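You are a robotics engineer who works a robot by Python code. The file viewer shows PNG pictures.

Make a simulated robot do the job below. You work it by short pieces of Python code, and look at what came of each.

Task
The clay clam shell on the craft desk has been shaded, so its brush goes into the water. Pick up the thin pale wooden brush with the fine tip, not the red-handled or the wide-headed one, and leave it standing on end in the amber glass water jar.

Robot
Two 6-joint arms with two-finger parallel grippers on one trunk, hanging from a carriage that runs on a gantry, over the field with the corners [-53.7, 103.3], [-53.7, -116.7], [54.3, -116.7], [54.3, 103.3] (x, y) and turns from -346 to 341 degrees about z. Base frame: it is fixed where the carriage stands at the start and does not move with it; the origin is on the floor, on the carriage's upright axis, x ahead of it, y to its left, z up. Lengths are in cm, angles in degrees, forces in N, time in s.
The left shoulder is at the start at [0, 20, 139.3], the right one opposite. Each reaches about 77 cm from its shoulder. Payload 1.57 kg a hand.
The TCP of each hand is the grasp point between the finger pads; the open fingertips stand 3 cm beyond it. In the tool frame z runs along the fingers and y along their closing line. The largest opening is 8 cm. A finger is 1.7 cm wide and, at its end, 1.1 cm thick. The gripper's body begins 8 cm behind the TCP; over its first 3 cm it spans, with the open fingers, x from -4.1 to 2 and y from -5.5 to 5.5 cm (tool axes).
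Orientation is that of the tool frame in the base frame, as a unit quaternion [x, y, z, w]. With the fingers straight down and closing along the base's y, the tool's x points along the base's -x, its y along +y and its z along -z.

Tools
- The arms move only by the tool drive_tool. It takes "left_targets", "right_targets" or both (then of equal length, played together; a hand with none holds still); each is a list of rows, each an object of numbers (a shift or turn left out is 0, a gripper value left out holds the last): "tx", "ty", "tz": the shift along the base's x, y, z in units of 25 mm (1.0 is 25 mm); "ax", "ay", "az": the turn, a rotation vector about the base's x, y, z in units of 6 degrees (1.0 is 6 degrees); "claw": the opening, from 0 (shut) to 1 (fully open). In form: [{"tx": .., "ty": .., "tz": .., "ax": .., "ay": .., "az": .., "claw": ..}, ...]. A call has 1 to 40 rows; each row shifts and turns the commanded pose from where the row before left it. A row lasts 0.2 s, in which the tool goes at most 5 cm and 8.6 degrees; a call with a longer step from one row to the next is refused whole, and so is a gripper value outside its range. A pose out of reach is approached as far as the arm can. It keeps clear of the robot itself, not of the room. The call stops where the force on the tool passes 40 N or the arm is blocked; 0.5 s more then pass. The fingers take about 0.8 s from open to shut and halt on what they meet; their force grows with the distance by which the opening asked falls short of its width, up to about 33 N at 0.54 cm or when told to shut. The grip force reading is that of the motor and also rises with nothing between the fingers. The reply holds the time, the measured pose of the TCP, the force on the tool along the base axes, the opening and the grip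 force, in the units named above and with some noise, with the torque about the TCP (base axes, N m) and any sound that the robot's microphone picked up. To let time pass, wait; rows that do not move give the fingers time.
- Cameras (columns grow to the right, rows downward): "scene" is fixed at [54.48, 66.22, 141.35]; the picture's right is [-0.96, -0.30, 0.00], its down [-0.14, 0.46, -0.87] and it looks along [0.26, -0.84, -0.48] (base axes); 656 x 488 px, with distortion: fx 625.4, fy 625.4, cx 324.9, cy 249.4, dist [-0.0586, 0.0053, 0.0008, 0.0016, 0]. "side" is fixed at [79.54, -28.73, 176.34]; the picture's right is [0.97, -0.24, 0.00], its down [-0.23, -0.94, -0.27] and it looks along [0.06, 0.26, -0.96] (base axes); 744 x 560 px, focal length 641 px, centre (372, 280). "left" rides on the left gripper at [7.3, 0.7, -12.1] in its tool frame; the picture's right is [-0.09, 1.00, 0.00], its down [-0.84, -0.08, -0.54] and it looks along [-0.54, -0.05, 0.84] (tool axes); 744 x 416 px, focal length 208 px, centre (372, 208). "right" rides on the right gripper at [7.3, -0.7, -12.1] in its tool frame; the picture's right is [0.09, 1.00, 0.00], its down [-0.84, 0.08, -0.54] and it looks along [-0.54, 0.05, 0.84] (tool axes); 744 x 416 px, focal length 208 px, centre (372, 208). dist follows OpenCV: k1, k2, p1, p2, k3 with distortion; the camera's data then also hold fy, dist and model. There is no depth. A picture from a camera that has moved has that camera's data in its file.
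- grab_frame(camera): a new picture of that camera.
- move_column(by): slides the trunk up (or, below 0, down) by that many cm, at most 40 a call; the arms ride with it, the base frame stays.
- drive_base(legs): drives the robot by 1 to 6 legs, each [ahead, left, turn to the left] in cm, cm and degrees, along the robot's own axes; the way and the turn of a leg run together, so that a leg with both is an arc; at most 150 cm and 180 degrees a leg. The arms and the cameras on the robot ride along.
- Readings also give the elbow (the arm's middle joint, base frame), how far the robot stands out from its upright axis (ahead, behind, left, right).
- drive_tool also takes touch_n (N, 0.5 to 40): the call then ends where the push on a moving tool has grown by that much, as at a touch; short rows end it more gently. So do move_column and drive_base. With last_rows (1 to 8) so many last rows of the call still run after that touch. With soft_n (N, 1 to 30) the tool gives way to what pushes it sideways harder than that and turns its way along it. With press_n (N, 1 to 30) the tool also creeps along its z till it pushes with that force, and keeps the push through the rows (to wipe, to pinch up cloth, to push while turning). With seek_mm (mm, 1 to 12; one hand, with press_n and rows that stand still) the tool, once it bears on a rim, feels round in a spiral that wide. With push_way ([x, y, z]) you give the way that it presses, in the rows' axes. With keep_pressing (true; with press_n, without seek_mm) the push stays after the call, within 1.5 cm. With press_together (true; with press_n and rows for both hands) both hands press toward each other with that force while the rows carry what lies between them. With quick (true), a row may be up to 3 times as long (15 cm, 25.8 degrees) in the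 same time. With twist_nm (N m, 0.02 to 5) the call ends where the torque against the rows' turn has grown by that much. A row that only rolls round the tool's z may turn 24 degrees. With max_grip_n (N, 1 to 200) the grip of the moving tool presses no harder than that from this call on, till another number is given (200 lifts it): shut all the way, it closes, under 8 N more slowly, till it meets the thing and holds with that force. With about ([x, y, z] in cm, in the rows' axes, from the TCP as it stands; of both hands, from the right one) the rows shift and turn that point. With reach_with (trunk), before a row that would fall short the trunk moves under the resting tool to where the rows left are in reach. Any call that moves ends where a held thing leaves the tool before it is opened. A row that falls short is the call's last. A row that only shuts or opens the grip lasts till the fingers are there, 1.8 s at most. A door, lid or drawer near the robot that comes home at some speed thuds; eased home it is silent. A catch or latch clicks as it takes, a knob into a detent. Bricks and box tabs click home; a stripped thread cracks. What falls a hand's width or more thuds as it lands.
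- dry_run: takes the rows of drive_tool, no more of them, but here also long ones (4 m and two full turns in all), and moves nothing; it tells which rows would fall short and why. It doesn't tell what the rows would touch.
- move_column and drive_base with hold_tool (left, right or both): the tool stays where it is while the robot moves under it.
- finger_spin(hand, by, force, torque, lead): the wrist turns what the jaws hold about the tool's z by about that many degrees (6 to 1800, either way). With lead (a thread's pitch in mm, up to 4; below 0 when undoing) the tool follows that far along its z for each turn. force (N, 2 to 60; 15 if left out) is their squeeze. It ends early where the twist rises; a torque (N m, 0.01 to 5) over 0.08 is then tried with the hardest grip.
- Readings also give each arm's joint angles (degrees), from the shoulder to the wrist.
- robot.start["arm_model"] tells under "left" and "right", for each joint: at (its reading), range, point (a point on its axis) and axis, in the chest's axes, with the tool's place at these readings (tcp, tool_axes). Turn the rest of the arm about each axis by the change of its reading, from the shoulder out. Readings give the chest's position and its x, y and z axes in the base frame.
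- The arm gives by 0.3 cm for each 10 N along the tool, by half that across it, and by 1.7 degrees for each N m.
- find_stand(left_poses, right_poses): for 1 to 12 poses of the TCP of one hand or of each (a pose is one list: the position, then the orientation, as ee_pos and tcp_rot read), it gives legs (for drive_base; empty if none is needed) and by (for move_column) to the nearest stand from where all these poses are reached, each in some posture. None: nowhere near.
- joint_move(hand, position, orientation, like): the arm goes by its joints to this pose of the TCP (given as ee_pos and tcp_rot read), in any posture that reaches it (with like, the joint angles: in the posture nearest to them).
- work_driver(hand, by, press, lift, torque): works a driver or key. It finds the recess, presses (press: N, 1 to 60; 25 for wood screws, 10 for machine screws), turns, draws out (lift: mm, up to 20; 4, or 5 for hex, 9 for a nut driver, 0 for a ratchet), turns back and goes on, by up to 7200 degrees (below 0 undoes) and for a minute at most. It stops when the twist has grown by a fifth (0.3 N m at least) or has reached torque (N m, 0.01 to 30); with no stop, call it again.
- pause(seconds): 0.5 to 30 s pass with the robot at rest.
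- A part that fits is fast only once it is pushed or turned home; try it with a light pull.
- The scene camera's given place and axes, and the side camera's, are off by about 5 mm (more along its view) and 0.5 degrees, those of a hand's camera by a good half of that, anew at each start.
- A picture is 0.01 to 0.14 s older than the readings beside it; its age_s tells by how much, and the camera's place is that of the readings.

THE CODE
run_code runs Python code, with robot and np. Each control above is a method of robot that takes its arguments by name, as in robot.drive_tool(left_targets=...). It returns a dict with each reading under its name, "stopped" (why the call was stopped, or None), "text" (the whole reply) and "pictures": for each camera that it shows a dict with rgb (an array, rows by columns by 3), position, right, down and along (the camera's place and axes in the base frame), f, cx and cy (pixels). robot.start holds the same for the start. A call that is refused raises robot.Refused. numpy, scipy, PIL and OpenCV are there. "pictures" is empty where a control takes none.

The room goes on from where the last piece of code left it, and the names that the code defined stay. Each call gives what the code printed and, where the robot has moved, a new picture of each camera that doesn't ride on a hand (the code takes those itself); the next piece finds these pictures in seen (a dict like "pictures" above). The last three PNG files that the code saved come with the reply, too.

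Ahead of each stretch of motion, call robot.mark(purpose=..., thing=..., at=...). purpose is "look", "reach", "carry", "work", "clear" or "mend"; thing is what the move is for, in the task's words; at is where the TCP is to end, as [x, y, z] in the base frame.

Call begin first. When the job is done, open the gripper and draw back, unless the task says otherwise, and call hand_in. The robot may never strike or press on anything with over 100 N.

Request:
begin()

```text
The code runs in /workdir/runs/start0.
time_s: 0.0
left_ee_pos: [51.91, 20.04, 101.7]
left_tcp_rot: [0.0, 0.878, 0.0, 0.479]
left_force: [0.2, -0.1, 0.9]
left_moment: [-0.02, 0.01, 0.01]
left_finger_gap: 8.01
left_grasp_force: 0.1
left_joint angles: [0.0, 11.9, 0.0, 94.6, 0.0, -49.2, 0.0]
left_elbow: [9.43, 19.86, 110.41]
right_ee_pos: [52.0, -19.98, 104.06]
right_tcp_rot: [0.0, 0.878, 0.0, 0.479]
right_force: [-1.1, 0.7, -0.9]
right_moment: [0.05, 0.0, 0.0]
right_finger_gap: 7.97
right_grasp_force: 0.0
right_joint angles: [0.0, 12.8, 0.0, 99.4, 0.0, -54.9, 0.0]
right_elbow: [10.07, -20.15, 110.24]
trunk travel left (down, up): [-55.3, 8.3]
robot x, y, heading: [0.06, -0.32, 0.2]
stands out: [54.9, 9.4, 26.3, 26.3]
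chest position: [0.0, 0.07, 139.27]
chest axes: [[1.0, 0.0, 0.0], [0.0, 1.0, 0.0], [0.0, 0.0, 1.0]]
at 0 s; pictures: scene, side
```

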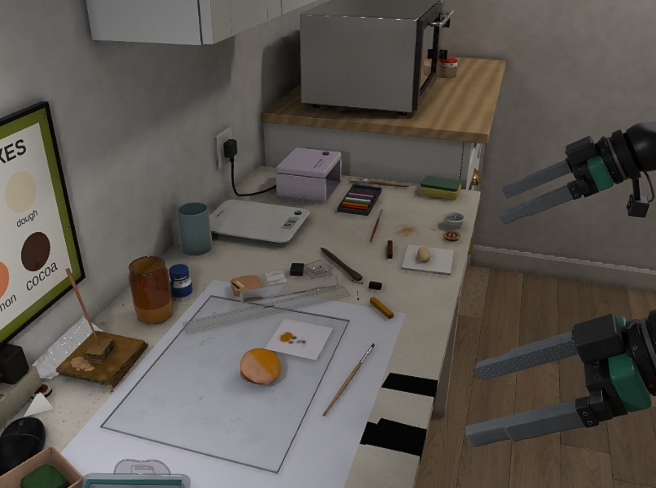

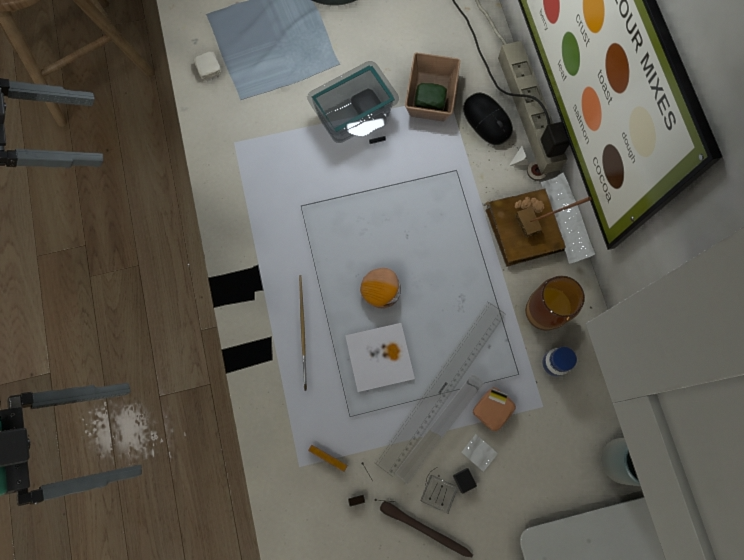

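```python
from PIL import Image
import cv2
print(robot.start.keys())
P=robot.start['pictures']
for k,v in P.items():
    print(k,{a:b for a,b in v.items() if a!='rgb'})
print(robot.start['arm_model'])
def crop(p,box,s,name):
    im=Image.fromarray(p['rgb'] if isinstance(p,dict) else p).crop(box)
    im=im.resize((im.width*s,im.height*s),Image.BICUBIC); im.save(name)
crop(P['scene'],(300,320,400,430),8,'a.png')
crop(P['side'],(260,260,360,400),7,'b.png')
crop(P['scene'],(110,150,490,340),3,'c.png')
```

```text
dict_keys(['stopped', 'text', 'time_s', 'left_ee_pos', 'left_tcp_rot', 'left_force', 'left_moment', 'left_finger_gap', 'left_grasp_force', 'left_joint angles', 'left_elbow', 'right_ee_pos', 'right_tcp_rot', 'right_force', 'right_moment', 'right_finger_gap', 'right_grasp_force', 'right_joint angles', 'right_elbow', 'trunk travel left (down, up)', 'robot x, y, heading', 'stands out', 'chest position', 'chest axes', 'pictures', 'arm_model'])
scene {'position': array([ 54.48,  66.22, 141.35]), 'right': array([-0.9555, -0.2951,  0.    ]), 'down': array([-0.1429,  0.4627, -0.8749]), 'along': array([ 0.2582, -0.836 , -0.4842]), 'f': 625.4, 'cx': 324.9, 'cy': 249.4, 'fy': 625.4, 'dist': array([-0.0586,  0.0053,  0.0008,  0.0016,  0.    ]), 'model': 'radial', 'age_s': 0.05}
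right {'position': array([ 37.75, -20.62, 104.51]), 'right': array([-0.0486,  0.9958, -0.0784]), 'down': array([-0.0047,  0.0782,  0.9969]), 'along': array([9.988e-01, 4.890e-02, 8.000e-04]), 'f': 208.2, 'cx': 372.0, 'cy': 208.0, 'age_s': 0.024}
left {'position': array([ 37.7 ,  20.53, 102.04]), 'right': array([0.0505, 0.9958, 0.0762]), 'down': array([-0.0045, -0.0761,  0.9971]), 'along': array([ 9.987e-01, -5.080e-02,  6.000e-04]), 'f': 208.2, 'cx': 372.0, 'cy': 208.0, 'age_s': 0.031}
side {'position': array([ 79.54, -28.73, 176.34]), 'right': array([ 0.97  , -0.2429,  0.    ]), 'down': array([-0.2342, -0.9351, -0.2658]), 'along': array([ 0.0646,  0.2579, -0.964 ]), 'f': 640.7, 'cx': 372.0, 'cy': 280.0, 'age_s': 0.036}
{'left': {'at': [0.01, 11.91, 0.0, 94.58, 0.02, -49.18, -0.02], 'range': [[-107.0, 107.0], [-66.0, 124.0], [0.0, 0.0], [2.0, 147.0], [-164.0, 164.0], [-55.0, 115.0], [-172.0, 172.0]], 'point': [[0.0, 19.96, 9.52], [0.0, 19.96, 0.0], [1.88, 19.96, -8.89], [9.52, 19.96, -28.95], [17.68, 19.96, -30.02], [33.01, 19.96, -25.48], [38.91, 19.96, -29.26]], 'axis': [[0.0, 0.0, 1.0], [0.0001, -1.0, 0.0], [0.0, 0.0, 0.0], [0.0001, -1.0, 0.0], [-0.9589, -0.0001, -0.2838], [0.0, -1.0, 0.0003], [-0.8416, 0.0001, 0.5401]], 'slides': [False, False, False, False, False, False, False], 'tcp': [51.95, 19.96, -37.63], 'tool_axes': [[-0.5401, 0.0002, -0.8416], [0.0002, 1.0, 0.0001], [0.8416, -0.0001, -0.5401]]}, 'right': {'at': [0.0, 12.82, 0.0, 99.35, 0.0, -54.87, 0.0], 'range': [[-107.0, 107.0], [-66.0, 124.0], [0.0, 0.0], [2.0, 147.0], [-164.0, 164.0], [-55.0, 115.0], [-172.0, 172.0]], 'point': [[0.0, -19.96, 9.52], [0.0, -19.96, 0.0], [2.02, -19.96, -8.86], [9.98, -19.96, -28.79], [18.21, -19.96, -29.05], [33.01, -19.96, -23.01], [38.9, -19.96, -26.8]], 'axis': [[0.0, 0.0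, -1.0], [0.0, -1.0, 0.0], [0.0, 0.0, 0.0], [0.0, -1.0, 0.0], [0.9261, 0.0, 0.3774], [-0.0001, -1.0, 0.0], [0.8415, -0.0001, -0.5403]], 'slides': [False, False, False, False, False, False, False], 'tcp': [51.95, -19.96, -35.17], 'tool_axes': [[-0.5403, 0.0, -0.8415], [0.0001, 1.0, 0.0], [0.8415, -0.0001, -0.5403]]}}
at 0 s; pictures: a.png, b.png, c.png
```

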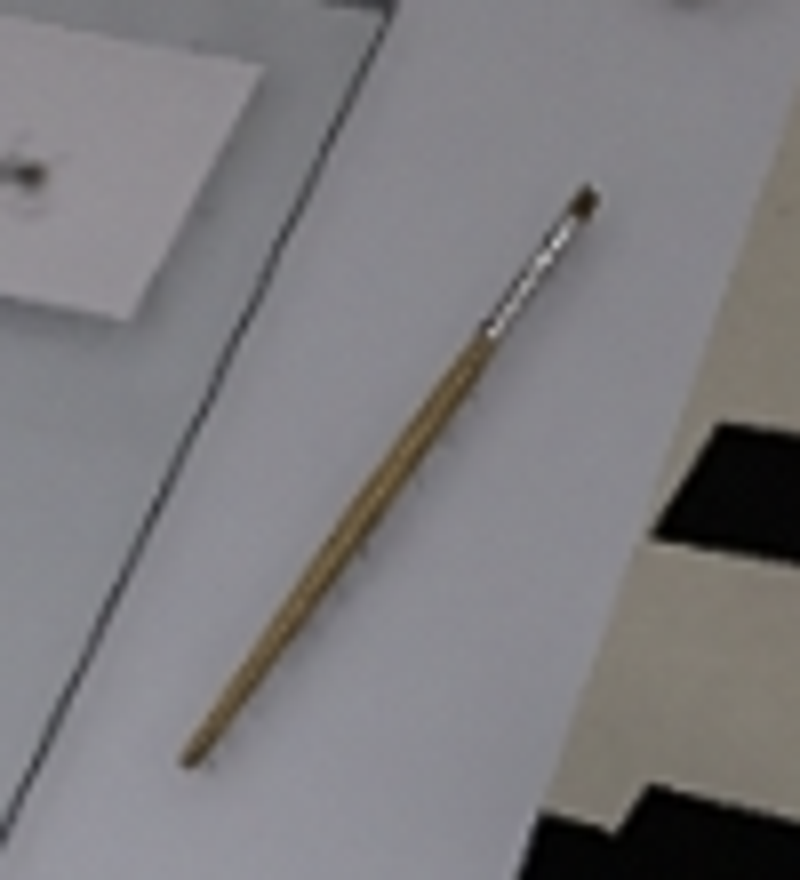

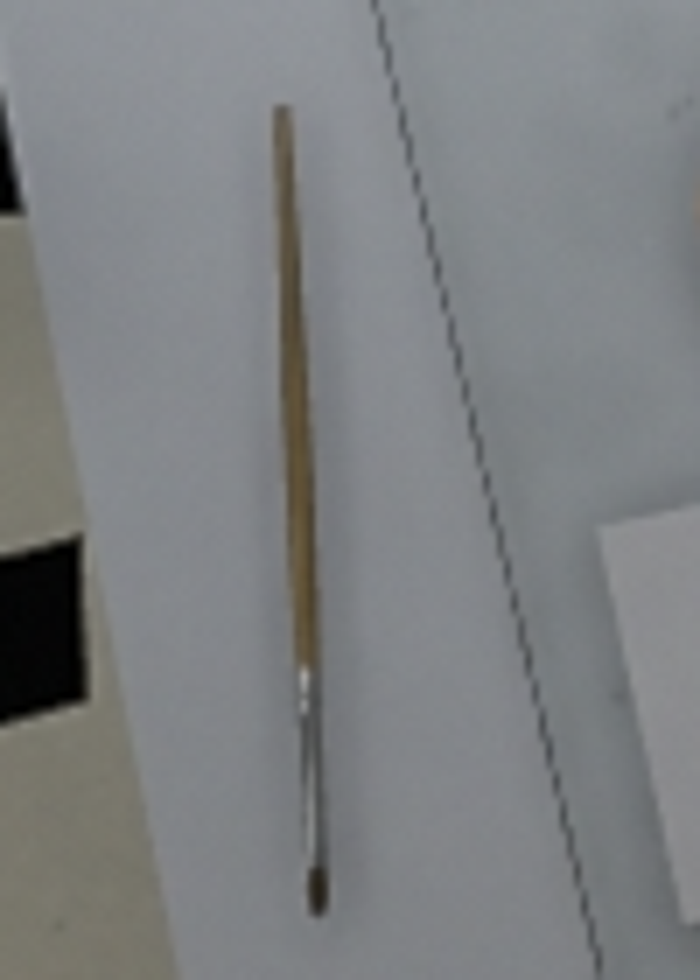

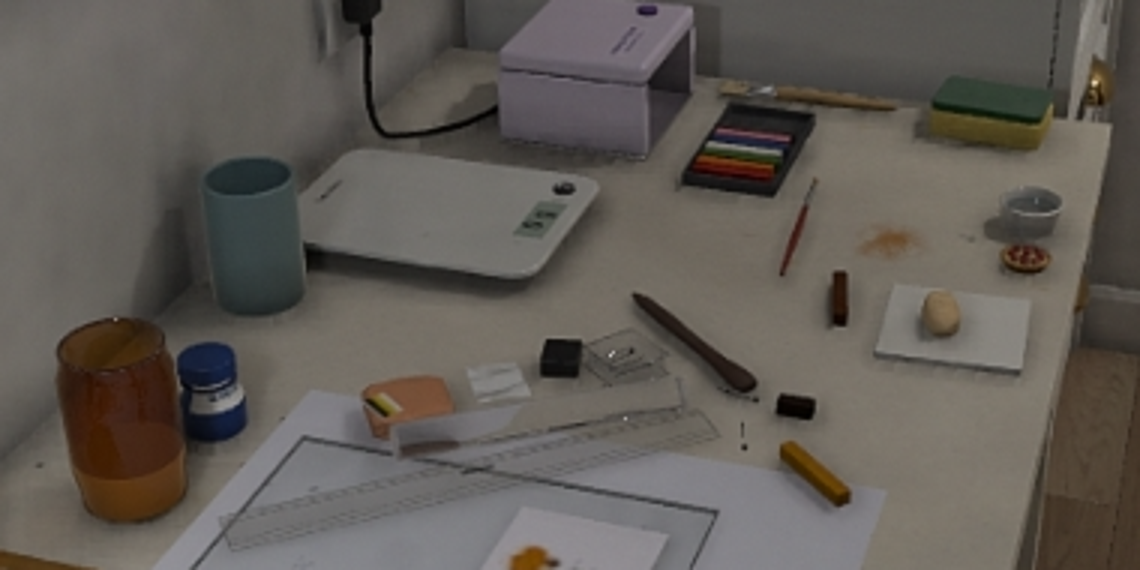

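```python
def ray(p,u,v):
    if 'dist' in p:
        K=np.array([[p['f'],0,p['cx']],[0,p.get('fy',p['f']),p['cy']],[0,0,1]])
        x,y=cv2.undistortPoints(np.array([[[u,v]]],float),K,np.array(p['dist']))[0,0]
    else: x,y=(u-p['cx'])/p['f'],(v-p['cy'])/p['f']
    d=np.array(p['along'])+x*np.array(p['right'])+y*np.array(p['down'])
    return np.array(p['position'],float),d/np.linalg.norm(d)
def tri(*rs):
    A=np.zeros((3,3));b=np.zeros(3)
    for o,d in rs:
        M=np.eye(3)-np.outer(d,d);A+=M;b+=M@o
    X=np.linalg.solve(A,b)
    return X.round(2),[round(float(np.linalg.norm(np.cross(X-o,d))),2) for o,d in rs]
def onz(p,u,v,z):
    o,d=ray(p,u,v);return o+d*(z-o[2])/d[2]
def proj(p,X):
    X=np.atleast_2d(X)-np.array(p['position'])
    c=np.stack([X@p['right'],X@p['down'],X@p['along']],1)
    if 'dist' in p:
        K=np.array([[p['f'],0,p['cx']],[0,p.get('fy',p['f']),p['cy']],[0,0,1]])
        return cv2.projectPoints(c,np.zeros(3),np.zeros(3),K,np.array(p['dist']))[0][:,0]
    return np.stack([p['cx']+p['f']*c[:,0]/c[:,2],p['cy']+p['f']*c[:,1]/c[:,2]],1)
S,D=P['scene'],P['side']
print('butt',tri(ray(S,300+187/8-.5,320+767/8-.5),ray(D,260+283/7-.5,260+104/7-.5)))
print('tip',tri(ray(S,300+592/8-.5,320+187/8-.5),ray(D,260+319/7-.5,260+915/7-.5)))
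print('ferr',tri(ray(S,300+489/8-.5,320+337/8-.5),ray(D,260+307/7-.5,260+668/7-.5)))
print('mat corners',tri(ray(S,279,472),ray(D,301,206)),tri(ray(S,101,427),ray(D,457,170)),tri(ray(S,349,320),ray(D,350,417)),tri(ray(S,211,295),ray(D,518,375)))
crop(S,(115,240,205,335),9,'a.png')
crop(D,(510,260,610,390),7,'b.png')
Image.fromarray(np.vstack([P['left']['rgb'][::-1,::-1],P['right']['rgb'][::-1,::-1]])).resize((1116,1248)).save('c.png')
```

```text
butt (array([74.93,  1.73, 76.33]), [0.2, 0.2])
tip (array([ 71.75, -16.7 ,  76.72]), [0.2, 0.2])
ferr (array([ 72.64, -11.3 ,  76.69]), [0.23, 0.23])
mat corners (array([77.52, 13.32, 76.16]), [0.34, 0.34]) (array([104.82,  13.34,  76.03]), [0.23, 0.23]) (array([ 77.52, -22.29,  76.42]), [0.19, 0.19]) (array([104.5 , -22.38,  76.45]), [0.02, 0.02])
at 0 s; pictures: a.png, b.png, c.png
```

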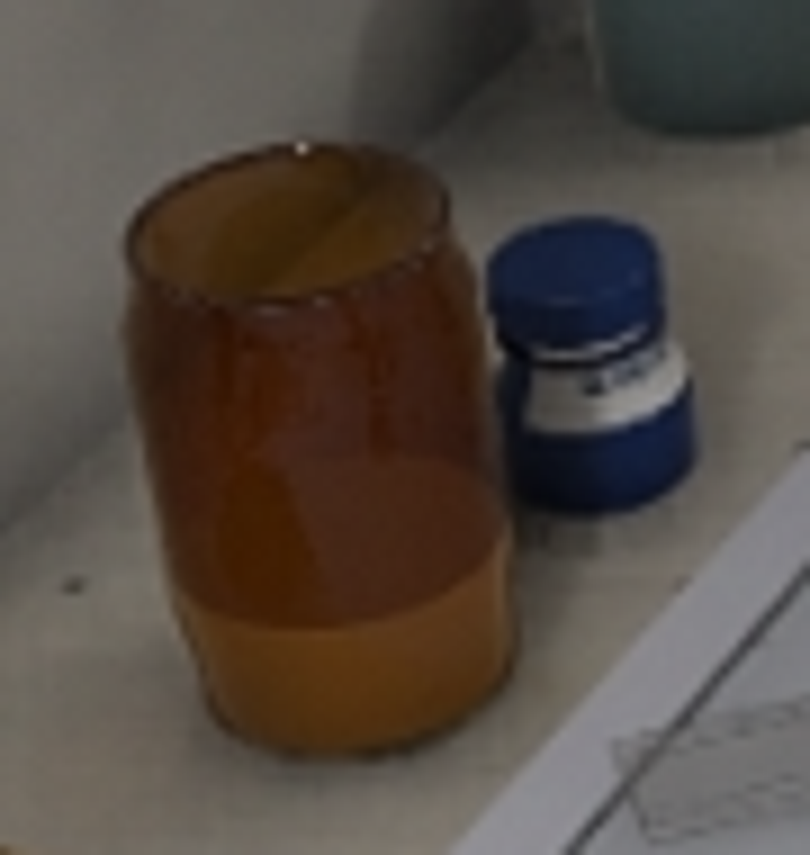

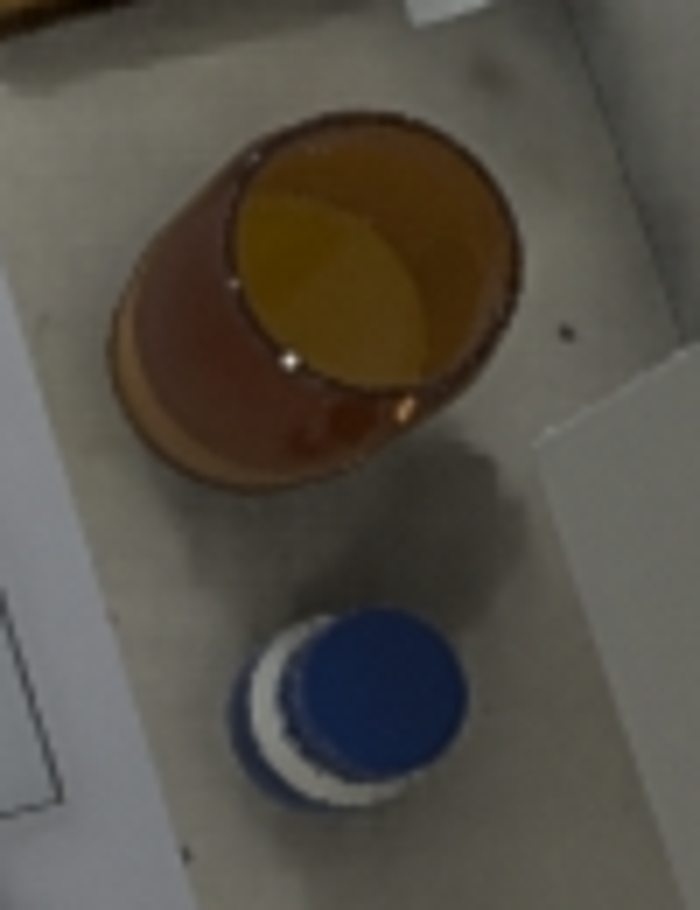

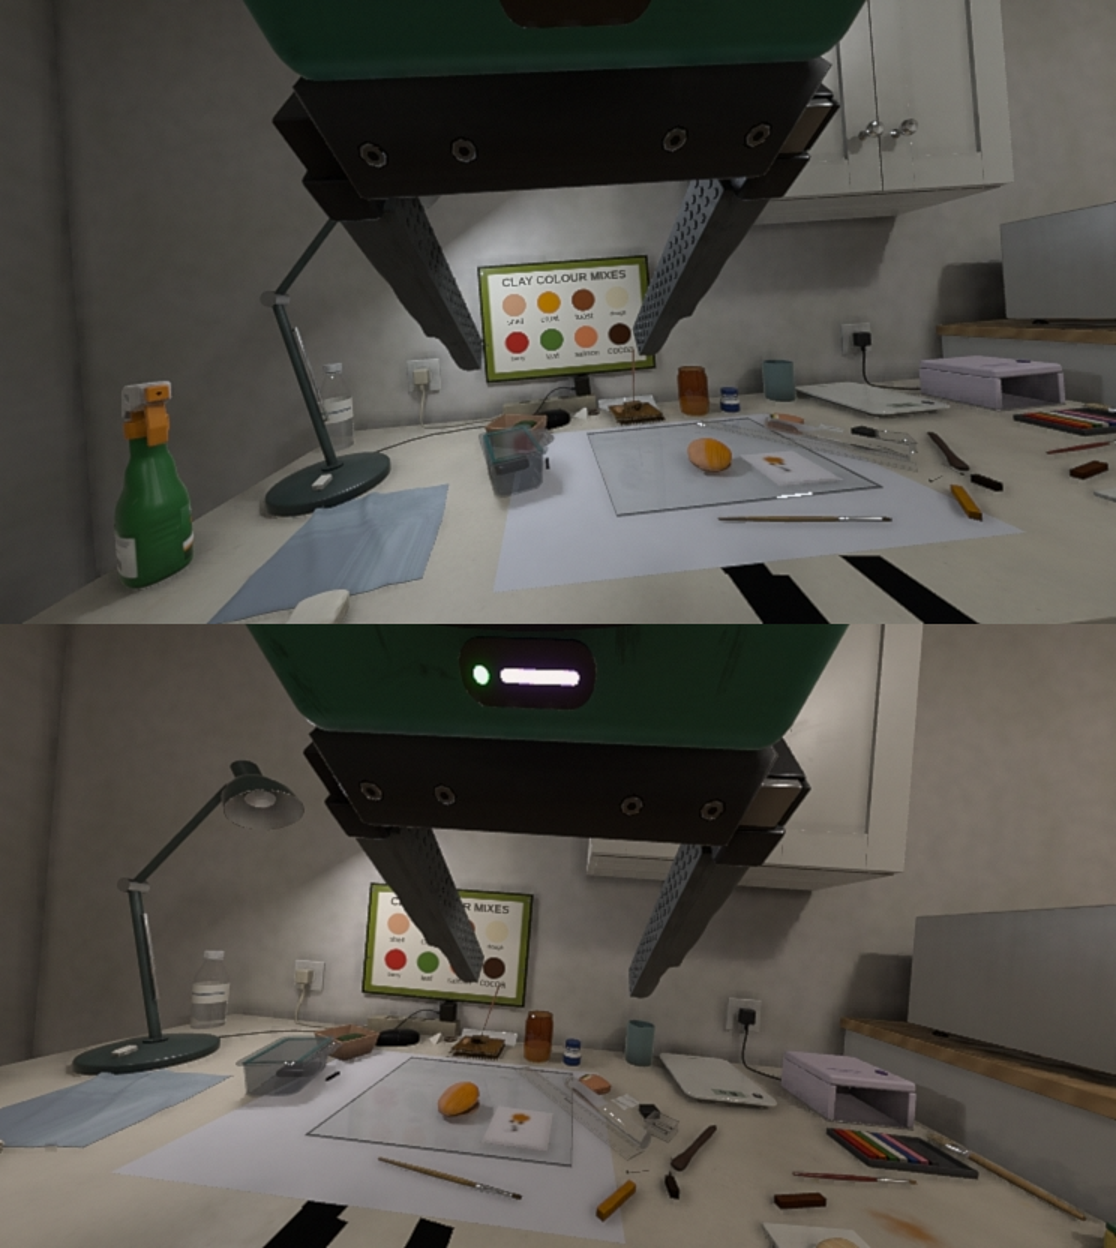

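```python
L,Rr=P['left'],P['right']
print('rim',tri(ray(S,115+288/9-.5,240+226/9-.5),ray(D,510+375/7-.5,260+254/7-.5)))
z=tri(ray(S,115+288/9-.5,240+226/9-.5),ray(D,510+375/7-.5,260+254/7-.5))[0][2]
for u,v in [(227,240),(522,265),(365,112),(385,395)]: print(onz(D,510+u/7-.5,260+v/7-.5,z))
print('blue',tri(ray(S,115+573/9-.5,240+263/9-.5),ray(D,510+386/7-.5,260+688/7-.5)))
def lp(u,v): return ray(L,744-u/1.5-.5,416-v/1.5-.5)
def rp(u,v): return ray(Rr,744-u/1.5-.5,416-(v-624)/1.5-.5)
print('cab back corner',tri(ray(S,93,40),ray(D,587,323),rp(587,873)))
print('cab front corner',tri(ray(S,203,44),ray(D,616,405)))
print('stick top',tri(ray(S,68,269),ray(D,590,199)))
print('frame corners',tri(ray(S,48,102),ray(D,721,156)),tri(ray(S,86,277),ray(D,610,249)))
print('cab right',tri(lp(1014,183),rp(904,870)))
crop(L['rgb'][::-1,::-1],(380,230,620,370),5,'a.png')
crop(Rr['rgb'][::-1,::-1],(190,245,430,400),5,'b.png')
```

```text
rim (array([111.66, -13.74,  86.73]), [0.02, 0.02])
[108.81745084 -12.71038732  86.73      ]
[114.5392561  -14.68992715  86.73      ]
[112.45066495 -10.79455498  86.73      ]
[110.92995125 -16.60242447  86.73      ]
blue (array([110.71, -21.96,  81.41]), [0.07, 0.07])
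cab back corner (array([109.26, -20.07, 120.22]), [9.26, 7.98, 2.87])
cab front corner (array([102.7 , -28.87, 121.05]), [2.06, 2.06])
stick top (array([118.16,  -2.  ,  91.4 ]), [0.11, 0.11])
frame corners (array([121.3 ,  -8.69, 116.23]), [0.26, 0.26]) (array([120.9 ,  -8.54,  85.64]), [0.24, 0.24])
cab right (array([ 98.38, -80.61, 121.63]), [0.04, 0.04])
at 0 s; pictures: a.png, b.png
```

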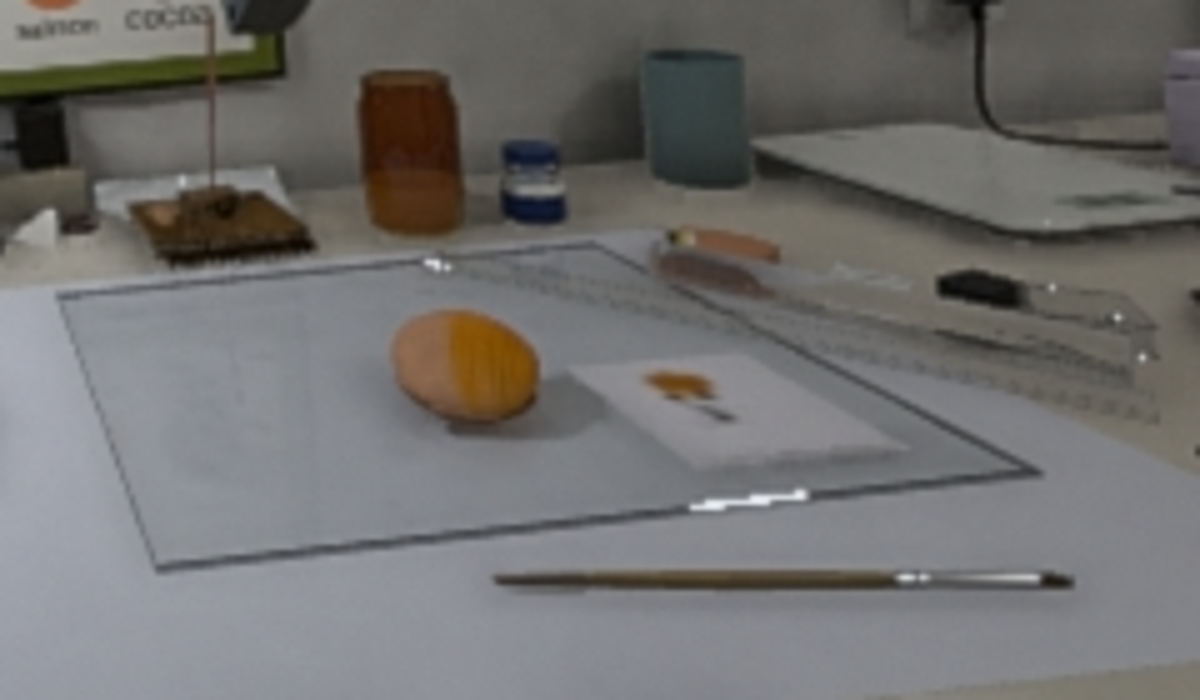

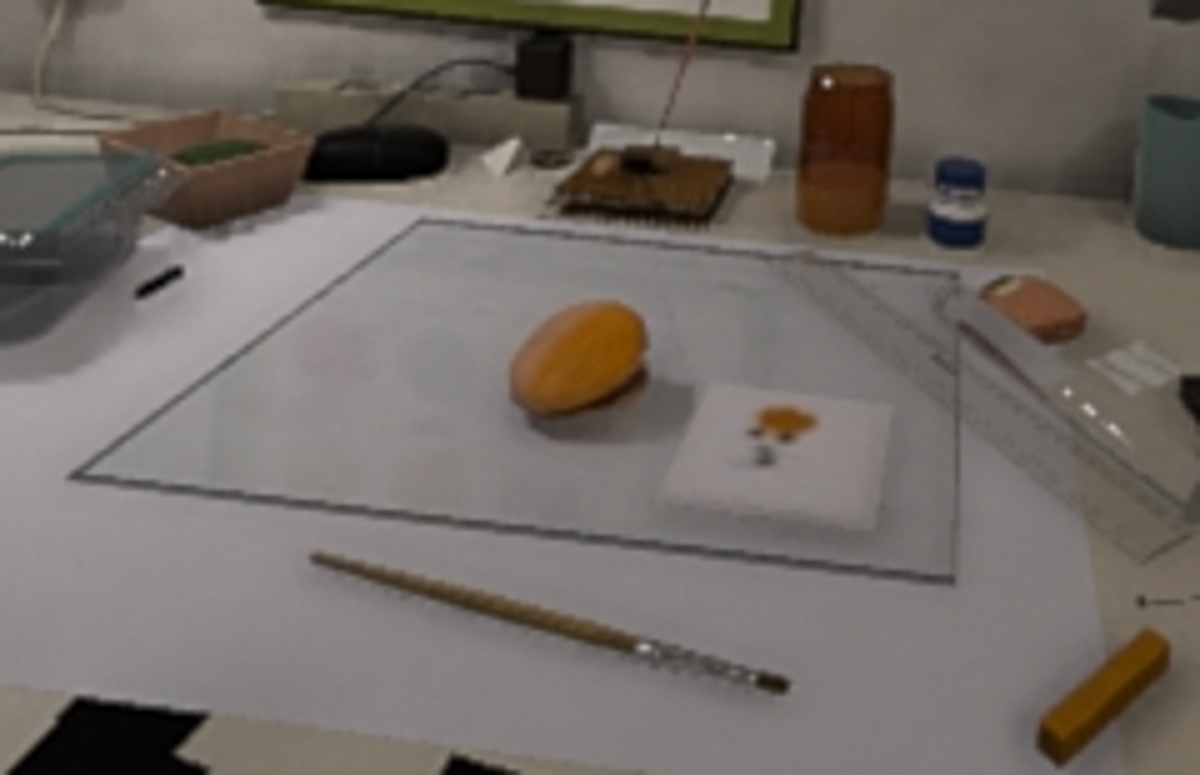

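```python
from scipy.spatial.transform import Rotation as Rot
from scipy.optimize import least_squares
def lq(u,v): return (744-(380+u/5)-.5,416-(230+v/5)-.5)
def rq(u,v): return (744-(190+u/5)-.5,416-(245+v/5)-.5)
obs={
'butt':{'S':(300+187/8-.5,320+767/8-.5),'D':(260+283/7-.5,260+104/7-.5),'L':lq(494,580),'R':rq(311,556)},
'tip':{'S':(300+592/8-.5,320+187/8-.5),'D':(260+319/7-.5,260+915/7-.5),'L':lq(1074,581),'R':rq(789,687)},
'ferr':{'S':(300+489/8-.5,320+337/8-.5),'D':(260+307/7-.5,260+668/7-.5),'L':lq(897,578),'R':rq(636,646)},
'm1':{'S':(279,472),'D':(301,206),'L':lq(158,570),'R':rq(72,476)},
'm2':{'S':(101,427),'D':(457,170),'L':lq(58,296),'R':rq(420,220)},
'm3':{'S':(349,320),'D':(350,417),'L':lq(1039,472),'R':rq(954,580)},
'm4':{'S':(211,295),'D':(518,375),'L':lq(594,243),'R':rq(958,273)},
'rim':{'S':(115+288/9-.5,240+226/9-.5),'D':(510+375/7-.5,260+254/7-.5),'L':lq(405,78),'R':rq(851,75)},
'blue':{'S':(115+573/9-.5,240+263/9-.5),'D':(510+386/7-.5,260+688/7-.5),'L':lq(531,147),'R':rq(960,166)},
}
cams={'S':S,'D':D,'L':L,'R':Rr}
def adj(c,x):
    c=dict(c);R=Rot.from_rotvec(np.radians(x[3:])).as_matrix()
    c['position']=np.array(c['position'])+x[:3]
    for k in('right','down','along'):c[k]=R@np.array(c[k])
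    return c
def ba(obs,cams):
    ks=list(obs);cs=list(cams)
    X0=np.array([tri(*[ray(cams[c],*uv) for c,uv in obs[k].items()])[0] for k in ks])
    def f(x):
        X=x[:X0.size].reshape(-1,3);C=x[X0.size:].reshape(-1,6);r=[]
        cc={c:adj(cams[c],C[i]) for i,c in enumerate(cs)}
        for i,k in enumerate(ks):
            for c,uv in obs[k].items(): r+=list((proj(cc[c],X[i])[0]-uv)/0.6)
        for i,c in enumerate(cs):
            s=0.35 if c in 'SD' else 0.2
            r+=list(C[i]/s)
        return np.array(r)
    s=least_squares(f,np.r_[X0.ravel(),np.zeros(6*len(cs))])
    X=s.x[:X0.size].reshape(-1,3);C=s.x[X0.size:].reshape(-1,6)
    for i,k in enumerate(ks):print(k,X0[i],X[i].round(2))
    print(C.round(2),s.cost)
    return dict(zip(ks,X)),{c:adj(cams[c],C[i]) for i,c in enumerate(cs)}
X,CC=ba(obs,cams)
print('cab front corner',tri(ray(S,203,44),lp(757,199)), onz(S,203,44,121.6),onz(S,93,40,121.6),onz(D,587,323,121.6),onz(D,616,405,121.6),onz(S,213,43,121.6))
crop(S,(60,0,360,100),4,'a.png');crop(D,(540,200,744,560),3,'b.png')
```

```text
butt [74.93  1.28 75.66] [75.12  1.34 75.29]
tip [ 71.58 -17.13  75.95] [ 71.86 -17.24  75.45]
ferr [ 72.5  -11.74  75.95] [ 72.76 -11.79  75.48]
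m1 [77.62 12.95 75.53] [77.73 13.04 75.24]
m2 [105.03  12.95  75.36] [105.13  13.1   75.17]
m3 [ 77.4  -22.62  75.78] [ 77.73 -22.77  75.3 ]
m4 [104.58 -22.79  75.68] [104.9  -22.85  75.33]
rim [111.85 -14.26  85.95] [112.04 -14.14  85.77]
blue [110.85 -22.54  80.52] [111.15 -22.47  80.28]
[[ 0.45 -0.22 -0.17  0.38 -0.04 -0.19]
 [ 0.02 -0.16 -0.02 -0.29 -0.03  0.16]
 [ 0.18  0.13 -0.03  0.05 -0.04  0.24]
 [-0.33 -0.01  0.1  -0.09 -0.06  0.18]] 12.6546045266727
cab front corner (array([103.57, -27.58, 122.48]), [0.83, 0.83]) [104.78504414 -28.63743994 121.6       ] [125.30585863 -27.38429562 121.6       ] [100.41292244 -22.39475444 121.6       ] [100.46462248 -29.64829688 121.6       ] [103.55962156 -29.84346088 121.6       ]
at 0 s; pictures: a.png, b.png
```

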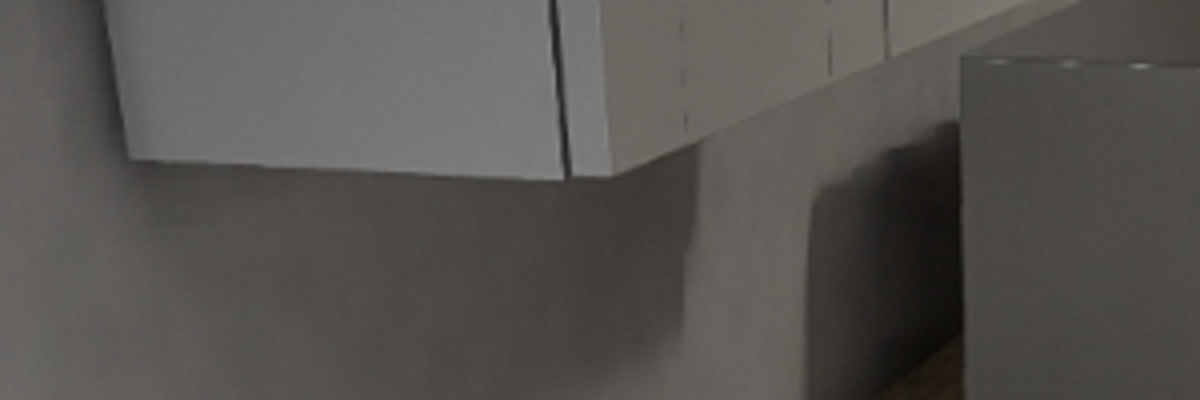

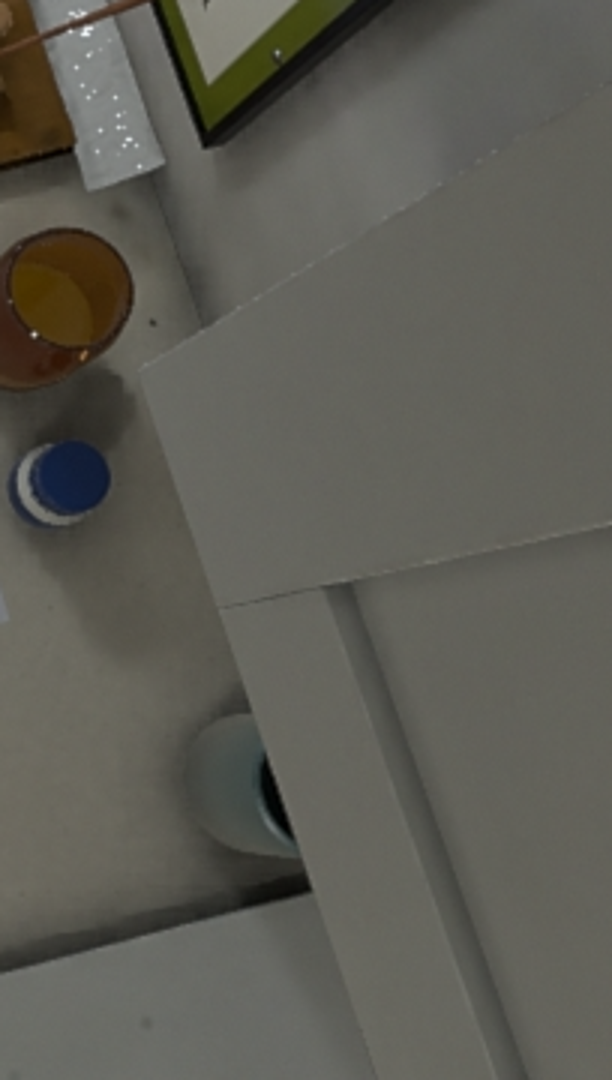

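```python
print('cab',tri(ray(S,213,43),ray(D,587,323)))
print('lamp base',tri(lp(333,465),rp(155,1040)),'joint',tri(lp(275,298),rp(135,884)))
print('teal',tri(ray(S,193,208),lp(778,363),rp(640,1024)))
print('desk edge',onz(CC['D'],160,0,75),onz(CC['D'],262,550,75))
AM=robot.start['arm_model']
def fk(h,q,pts=False):
    m=AM[h];R=np.eye(3);t=np.zeros(3);ps=[]
    for i in range(7):
        a=np.array(m['axis'][i]);p=np.array(m['point'][i]);ps.append(R@p+t)
        if np.linalg.norm(a)<.5:continue
        Ri=Rot.from_rotvec(a/np.linalg.norm(a)*np.radians(q[i]-m['at'][i])).as_matrix()
        t=R@(p-Ri@p)+t;R=R@Ri
    out=R@np.array(m['tcp'])+t,R@np.array(m['tool_axes']).T
    return (*out,np.array(ps)) if pts else out
def ik(h,p,R,chest,q0):
    idx=[0,1,3,4,5,6];rg=np.array(AM[h]['range'])[idx]
    def f(x):
        q=np.zeros(7);q[idx]=x;pp,RR=fk(h,q)
        return np.r_[pp+chest-p,30*Rot.from_matrix(RR@R.T).as_rotvec()]
    s=least_squares(f,np.clip(np.array(q0)[idx],rg[:,0]+.01,rg[:,1]-.01),bounds=(rg[:,0],rg[:,1]))
    q=np.zeros(7);q[idx]=s.x;return q,np.sqrt(2*s.cost)
Z=np.array([0,0,1.])
d=X['tip']-X['butt'];d[2]=0;d/=np.linalg.norm(d)
def Rg(al,d):
    a=np.radians(al);x=np.cos(a)*d+np.sin(a)*Z;z=np.sin(a)*d-np.cos(a)*Z
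    return np.stack([x,np.cross(z,x),z],1)
def Rj(al,yaw):
    h=np.array([np.cos(np.radians(yaw)),np.sin(np.radians(yaw)),0]);return Rg(90-al,h)
G=X['butt']+5.3*d
for al in(20,30):
  for ch in([45,-18,139.3],[48,-20,130],[45,-20,125],[50,-25,139.3],[50,-25,130]):
    ch=np.array(ch,float);print(al,ch)
    R1=Rg(al,d);q,e=ik('left',G-2.7*R1[:,2],R1,ch,[0,0,0,70,30,-30,-80]);print('  g',q.round(0),round(e,2))
    q,e=ik('left',G-2.7*R1[:,2]+10*Z,R1,ch,q);print('  g+',q.round(0),round(e,2))
    yaw=np.degrees(np.arctan2(-14.1-ch[1]-20,112-ch[0]))
    R2=Rj(al,yaw)
    for zz in(102,89):
        q,e=ik('left',np.array([112,-14.1,zz])-2.7*R2[:,2],R2,ch,AM['left']['at']);print('  j',q.round(0),round(e,2))
crop(S,(450,300,656,470),5,'a.png');crop(D,(0,370,170,520),6,'b.png')
```

```text
cab (array([ 99.84, -22.57, 123.1 ]), [0.0, 0.0])
lamp base (array([95.33, 59.52, 77.83]), [0.0, 0.0]) joint (array([ 96.53,  68.18, 108.26]), [0.07, 0.07])
teal (array([116.1 , -39.41,  84.62]), [0.73, 0.45, 0.57])
desk edge [61.04234847 59.39867328 75.        ] [ 60.73605558 -38.35495416  75.        ]
20 [ 45.  -18.  139.3]
  g [  6.  37.   0.   2.  26. -50.  55.] 2.76
  g+ [  4.  43.   0.   2.  25. -55.  60.] 10.21
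  j [-13.  44.   0.  31.   8.  -5. 172.] 0.23
  j [-14.  42.   0.  15.   8.  10. 172.] 7.06
20 [ 48. -20. 130.]
  g [ -1.  -9.   0.  79.  20. -55.  75.] 14.82
  g+ [-10. -30.   0. 115.  15. -55.  90.] 20.42
  j [-10.  31.   0.  78.   8. -39. 172.] 1.66
  j [-12.  35.   0.  39.   8.  -4. 172.] 0.18
20 [ 45. -20. 125.]
  g [ -3. -11.   0.  88.  19. -55.  79.] 18.2
  g+ [-10. -30.   0. 120.  15. -55.  91.] 23.64
  j [ -9.  40.   0.  73.   8. -43. 172.] 1.92
  j [-11.  40.   0.  43.   8. -12. 172.] 0.55
20 [ 50.  -25.  139.3]
  g [ 21.  35.   0.   2.  23. -54.  42.] 4.45
  g+ [ 19.  38.   0.   2.  22. -55.  46.] 12.66
  j [ -7.  24.   0.  68.   8. -22. 172.] 0.89
  j [ -9.  37.   0.  16.   8.  15. 172.] 2.82
20 [ 50. -25. 130.]
  g [  9. -13.   0.  82.  18. -55.  66.] 16.05
  g+ [ -3. -36.   0. 119.  13. -55.  83.] 21.39
  j [ -6.  26.   0.  87.   8. -43. 172.] 1.79
  j [ -8.  26.   0.  56.   8. -12. 172.] 0.48
30 [ 45.  -18.  139.3]
  g [ 11.  36.   0.   2.  35. -55.  44.] 1.06
  g+ [  8.  40.   0.   2.  34. -55.  49.] 10.0
  j [-13.  61.   0.   2.   8.  -3. 172.] 0.76
  j [-13.  45.   0.  14.  11.  -1. 169.] 6.06
30 [ 48. -20. 130.]
  g [ 13.  37.   0.   2.  34. -55.  44.] 10.87
  g+ [  9.  42.   0.   2.  33. -55.  50.] 19.72
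  j [ -9.  37.   0.  76.   7. -54. 172.] 2.29
  j [-11.  37.   0.  45.   7. -22. 172.] 0.97
30 [ 45. -20. 125.]
  g [ 10.  42.   0.   2.  33. -55.  49.] 13.98
  g+ [  7.  48.   0.   2.  33. -55.  55.] 22.44
  j [ -9.  47.   0.  69.   7. -55. 172.] 2.53
  j [-10.  44.   0.  44.   7. -28. 172.] 1.26
30 [ 50.  -25.  139.3]
  g [ 26.  33.   0.   2.  29. -55.  33.] 3.34
  g+ [ 22.  36.   0.   2.  30. -55.  37.] 12.55
  j [ -6.  28.   0.  71.   7. -39. 172.] 1.59
  j [ -9.  41.   0.  15.   8.   4. 172.] 1.35
30 [ 50. -25. 130.]
  g [ 23.  36.   0.   2.  30. -55.  37.] 11.91
  g+ [ 19.  40.   0.   2.  30. -55.  42.] 20.93
  j [ -5.  31.   0.  85.   7. -55. 172.] 2.61
  j [ -6.  29.   0.  61.   7. -29. 172.] 1.22
at 0 s; pictures: a.png, b.png
```

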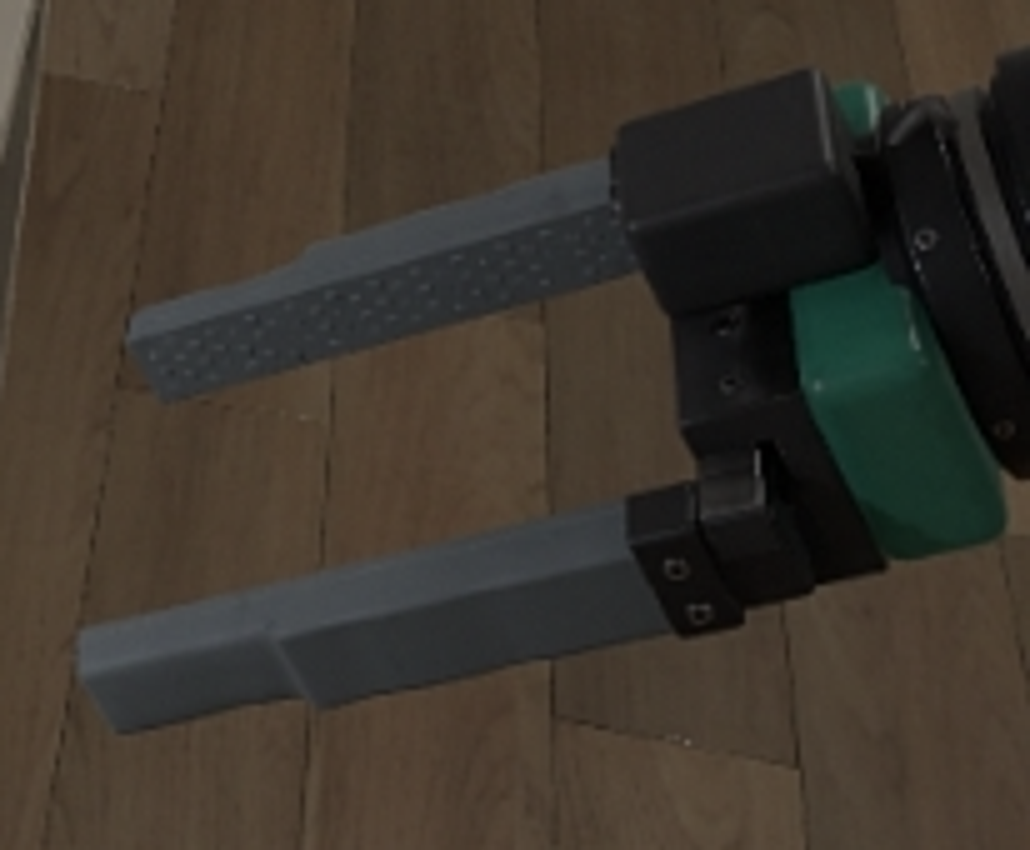

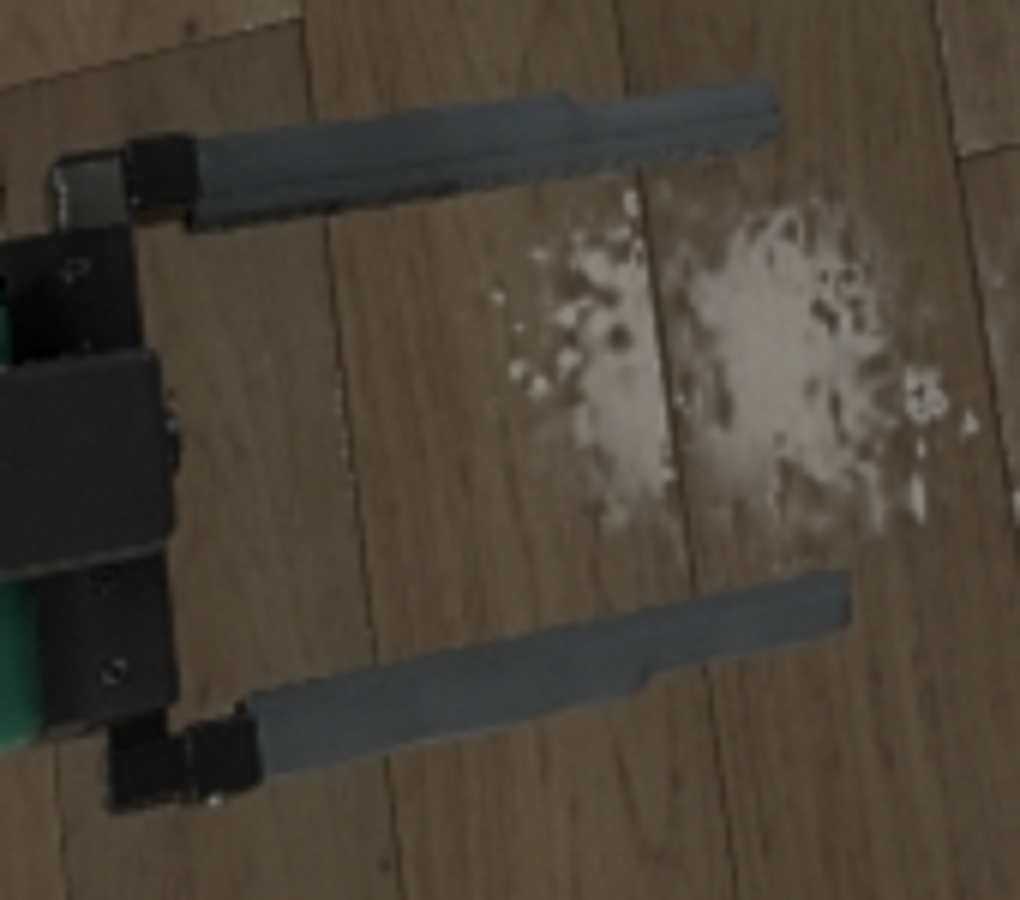

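```python
def rotY(a): return Rot.from_rotvec([0,-np.radians(a),0]).as_matrix()
# closed-form IK in the left arm's sign convention, shoulder given in base frame, heading 0
L1=np.hypot(9.52,28.95);o1=np.degrees(np.arctan2(9.52,28.95))-11.91
L2=np.hypot(23.49,3.47);o2=16.49-np.degrees(np.arctan2(3.47,23.49));L3=np.hypot(18.94,12.15)
def cik(p,R,sh,flip):
    w=p-L3*R[:,2]-sh;q1=np.degrees(np.arctan2(w[1],w[0]));r=np.hypot(w[0],w[1]);Dd=np.linalg.norm(w)
    if Dd>L1+L2-0.05:return None
    el=np.degrees(np.arctan2(w[2],r))
    a=np.degrees(np.arccos((L1**2+Dd**2-L2**2)/(2*L1*Dd)));b=np.degrees(np.arccos((L2**2+Dd**2-L1**2)/(2*L2*Dd)))
    q2=el-a+90-o1;e=el+b+o2;q4=e+90-q2
    F=Rot.from_euler('z',q1,degrees=True).as_matrix()@rotY(e)
    T0=np.array([[0,0,1],[0,1,0],[-1,0,0.]])
    A,B,C=Rot.from_matrix(F.T@R@T0.T).as_euler('XYX',degrees=True)
    q5,q6,q7=-A,-B,-C
    if flip:q5,q6,q7=q5+180,-q6,q7+180
    wr=lambda x:(x+180)%360-180
    return np.array([q1,q2,0,q4,wr(q5),q6,wr(q7)])
q=np.array([10,20,0,60,-130,60,40.]);p_,R_=fk('left',q);print(cik(p_,R_,np.array([0,19.96,0]),1))
def marg(q):
    if q is None:return -99
    return min(q[3]-25,164-abs(q[4]),q[5]+55,115-q[5],172-abs(q[6]),abs(q[5])-8)
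RZ=np.diag([-1,-1,1.])
JAR=np.array([112.04,-14.14,75.6])
def poses(al,s,yaw,lean,g=5.0):
    R1=Rg(al,d);a=np.radians(al)
    gp=np.array([-0.55,0,2.8])  # brush axis point in tool frame
    Gp=X['butt']+g*d;Gp[2]=75.4;p1=Gp-R1@gp
    tipl=R1.T@(Gp+(18.9-g)*d-p1)
    h=np.array([np.cos(np.radians(yaw)),np.sin(np.radians(yaw)),0])
    R2=Rg(90-al-lean,h)@RZ;p2=JAR+0.3*h-R2@tipl
    M=np.eye(3) if s>0 else RZ
    return [(p1,R1@M),(p1+4*Z,R1@M),(p2+12.5*Z,R2@M),(p2,R2@M)]
import itertools,warnings;warnings.simplefilter('ignore')
for flip in(0,1):
  for s in(1,-1):
    for al in(20,30,40):
      best=[]
      for yaw in range(-90,31,15):
        ps=poses(al,s,yaw,13)
        for sx in range(42,74,3):
          for sy in range(-30,55,4):
            sh=np.array([sx,sy,139.3])
            if max(np.linalg.norm(p-L3*R[:,2]-sh) for p,R in ps)>54.1:continue
            qs=[cik(p,R,sh,flip) for p,R in ps];best.append((min(map(marg,qs)),sx,sy,yaw,qs))
      best.sort(key=lambda b:-b[0]);b=best[0]
      print(flip,s,al,round(b[0],1),b[1:4],[list(q.round().astype(int)) for q in b[4]] if b[0]>-5 else '')
      bb=[b for b in best if b[1]<=54]
      if bb:print('     sx<=54',round(bb[0][0],1),bb[0][1:4])
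```

```text
[   9.98816961   19.99467261    0.           59.9947346  -129.99688128
   59.99224869   39.99251616]
0 1 20 -5.7 (72, 10, -45) 
0 1 30 -5.6 (72, 26, -45) 
     sx<=54 -46.2 (54, -14, 0)
0 1 40 -16.3 (72, 26, -45) 
0 -1 20 -5.7 (72, 10, -45) 
0 -1 30 -6.5 (69, 22, -45) 
     sx<=54 -46.2 (54, -14, 0)
0 -1 40 -16.3 (72, 26, -45) 
1 1 20 5.1 (72, 6, -75) [[np.int64(-23), np.int64(-37), np.int64(0), np.int64(100), np.int64(-157), np.int64(60), np.int64(-88)], [np.int64(-23), np.int64(-41), np.int64(0), np.int64(112), np.int64(-159), np.int64(68), np.int64(-84)], [np.int64(-4), np.int64(17), np.int64(0), np.int64(90), np.int64(-127), np.int64(84), np.int64(115)], [np.int64(-4), np.int64(21), np.int64(0), np.int64(54), np.int64(-120), np.int64(65), np.int64(86)]]
1 1 30 16.5 (72, 10, -75) [[np.int64(-20), np.int64(-34), np.int64(0), np.int64(94), np.int64(-145), np.int64(59), np.int64(-98)], [np.int64(-20), np.int64(-38), np.int64(0), np.int64(106), np.int64(-148), np.int64(66), np.int64(-93)], [np.int64(-14), np.int64(22), np.int64(0), np.int64(91), np.int64(-140), np.int64(86), np.int64(127)], [np.int64(-14), np.int64(22), np.int64(0), np.int64(61), np.int64(-135), np.int64(64), np.int64(105)]]
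     sx<=54 -15.8 (54, -14, 0)
1 1 40 17.2 (72, 14, -90) [[np.int64(-22), np.int64(-30), np.int64(0), np.int64(85), np.int64(-131), np.int64(57), np.int64(-107)], [np.int64(-22), np.int64(-34), np.int64(0), np.int64(98), np.int64(-135), np.int64(63), np.int64(-99)], [np.int64(-22), np.int64(35), np.int64(0), np.int64(76), np.int64(-146), np.int64(94), np.int64(119)], [np.int64(-22), np.int64(36), np.int64(0), np.int64(42), np.int64(-143), np.int64(68), np.int64(101)]]
1 -1 20 5.1 (72, 6, -75) [[np.int64(-23), np.int64(-37), np.int64(0), np.int64(100), np.int64(-157), np.int64(60), np.int64(92)], [np.int64(-23), np.int64(-41), np.int64(0), np.int64(112), np.int64(-159), np.int64(68), np.int64(96)], [np.int64(-4), np.int64(17), np.int64(0), np.int64(90), np.int64(-127), np.int64(84), np.int64(-65)], [np.int64(-4), np.int64(21), np.int64(0), np.int64(54), np.int64(-120), np.int64(65), np.int64(-94)]]
1 -1 30 16.5 (72, 10, -75) [[np.int64(-20), np.int64(-34), np.int64(0), np.int64(94), np.int64(-145), np.int64(59), np.int64(82)], [np.int64(-20), np.int64(-38), np.int64(0), np.int64(106), np.int64(-148), np.int64(66), np.int64(87)], [np.int64(-14), np.int64(22), np.int64(0), np.int64(91), np.int64(-140), np.int64(86), np.int64(-53)], [np.int64(-14), np.int64(22), np.int64(0), np.int64(61), np.int64(-135), np.int64(64), np.int64(-75)]]
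     sx<=54 -15.8 (54, -14, 0)
1 -1 40 17.2 (72, 14, -90) [[np.int64(-22), np.int64(-30), np.int64(0), np.int64(85), np.int64(-131), np.int64(57), np.int64(73)], [np.int64(-22), np.int64(-34), np.int64(0), np.int64(98), np.int64(-135), np.int64(63), np.int64(81)], [np.int64(-22), np.int64(35), np.int64(0), np.int64(76), np.int64(-146), np.int64(94), np.int64(-61)], [np.int64(-22), np.int64(36), np.int64(0), np.int64(42), np.int64(-143), np.int64(68), np.int64(-79)]]
at 0 s; pictures: none, as the robot has not moved
```

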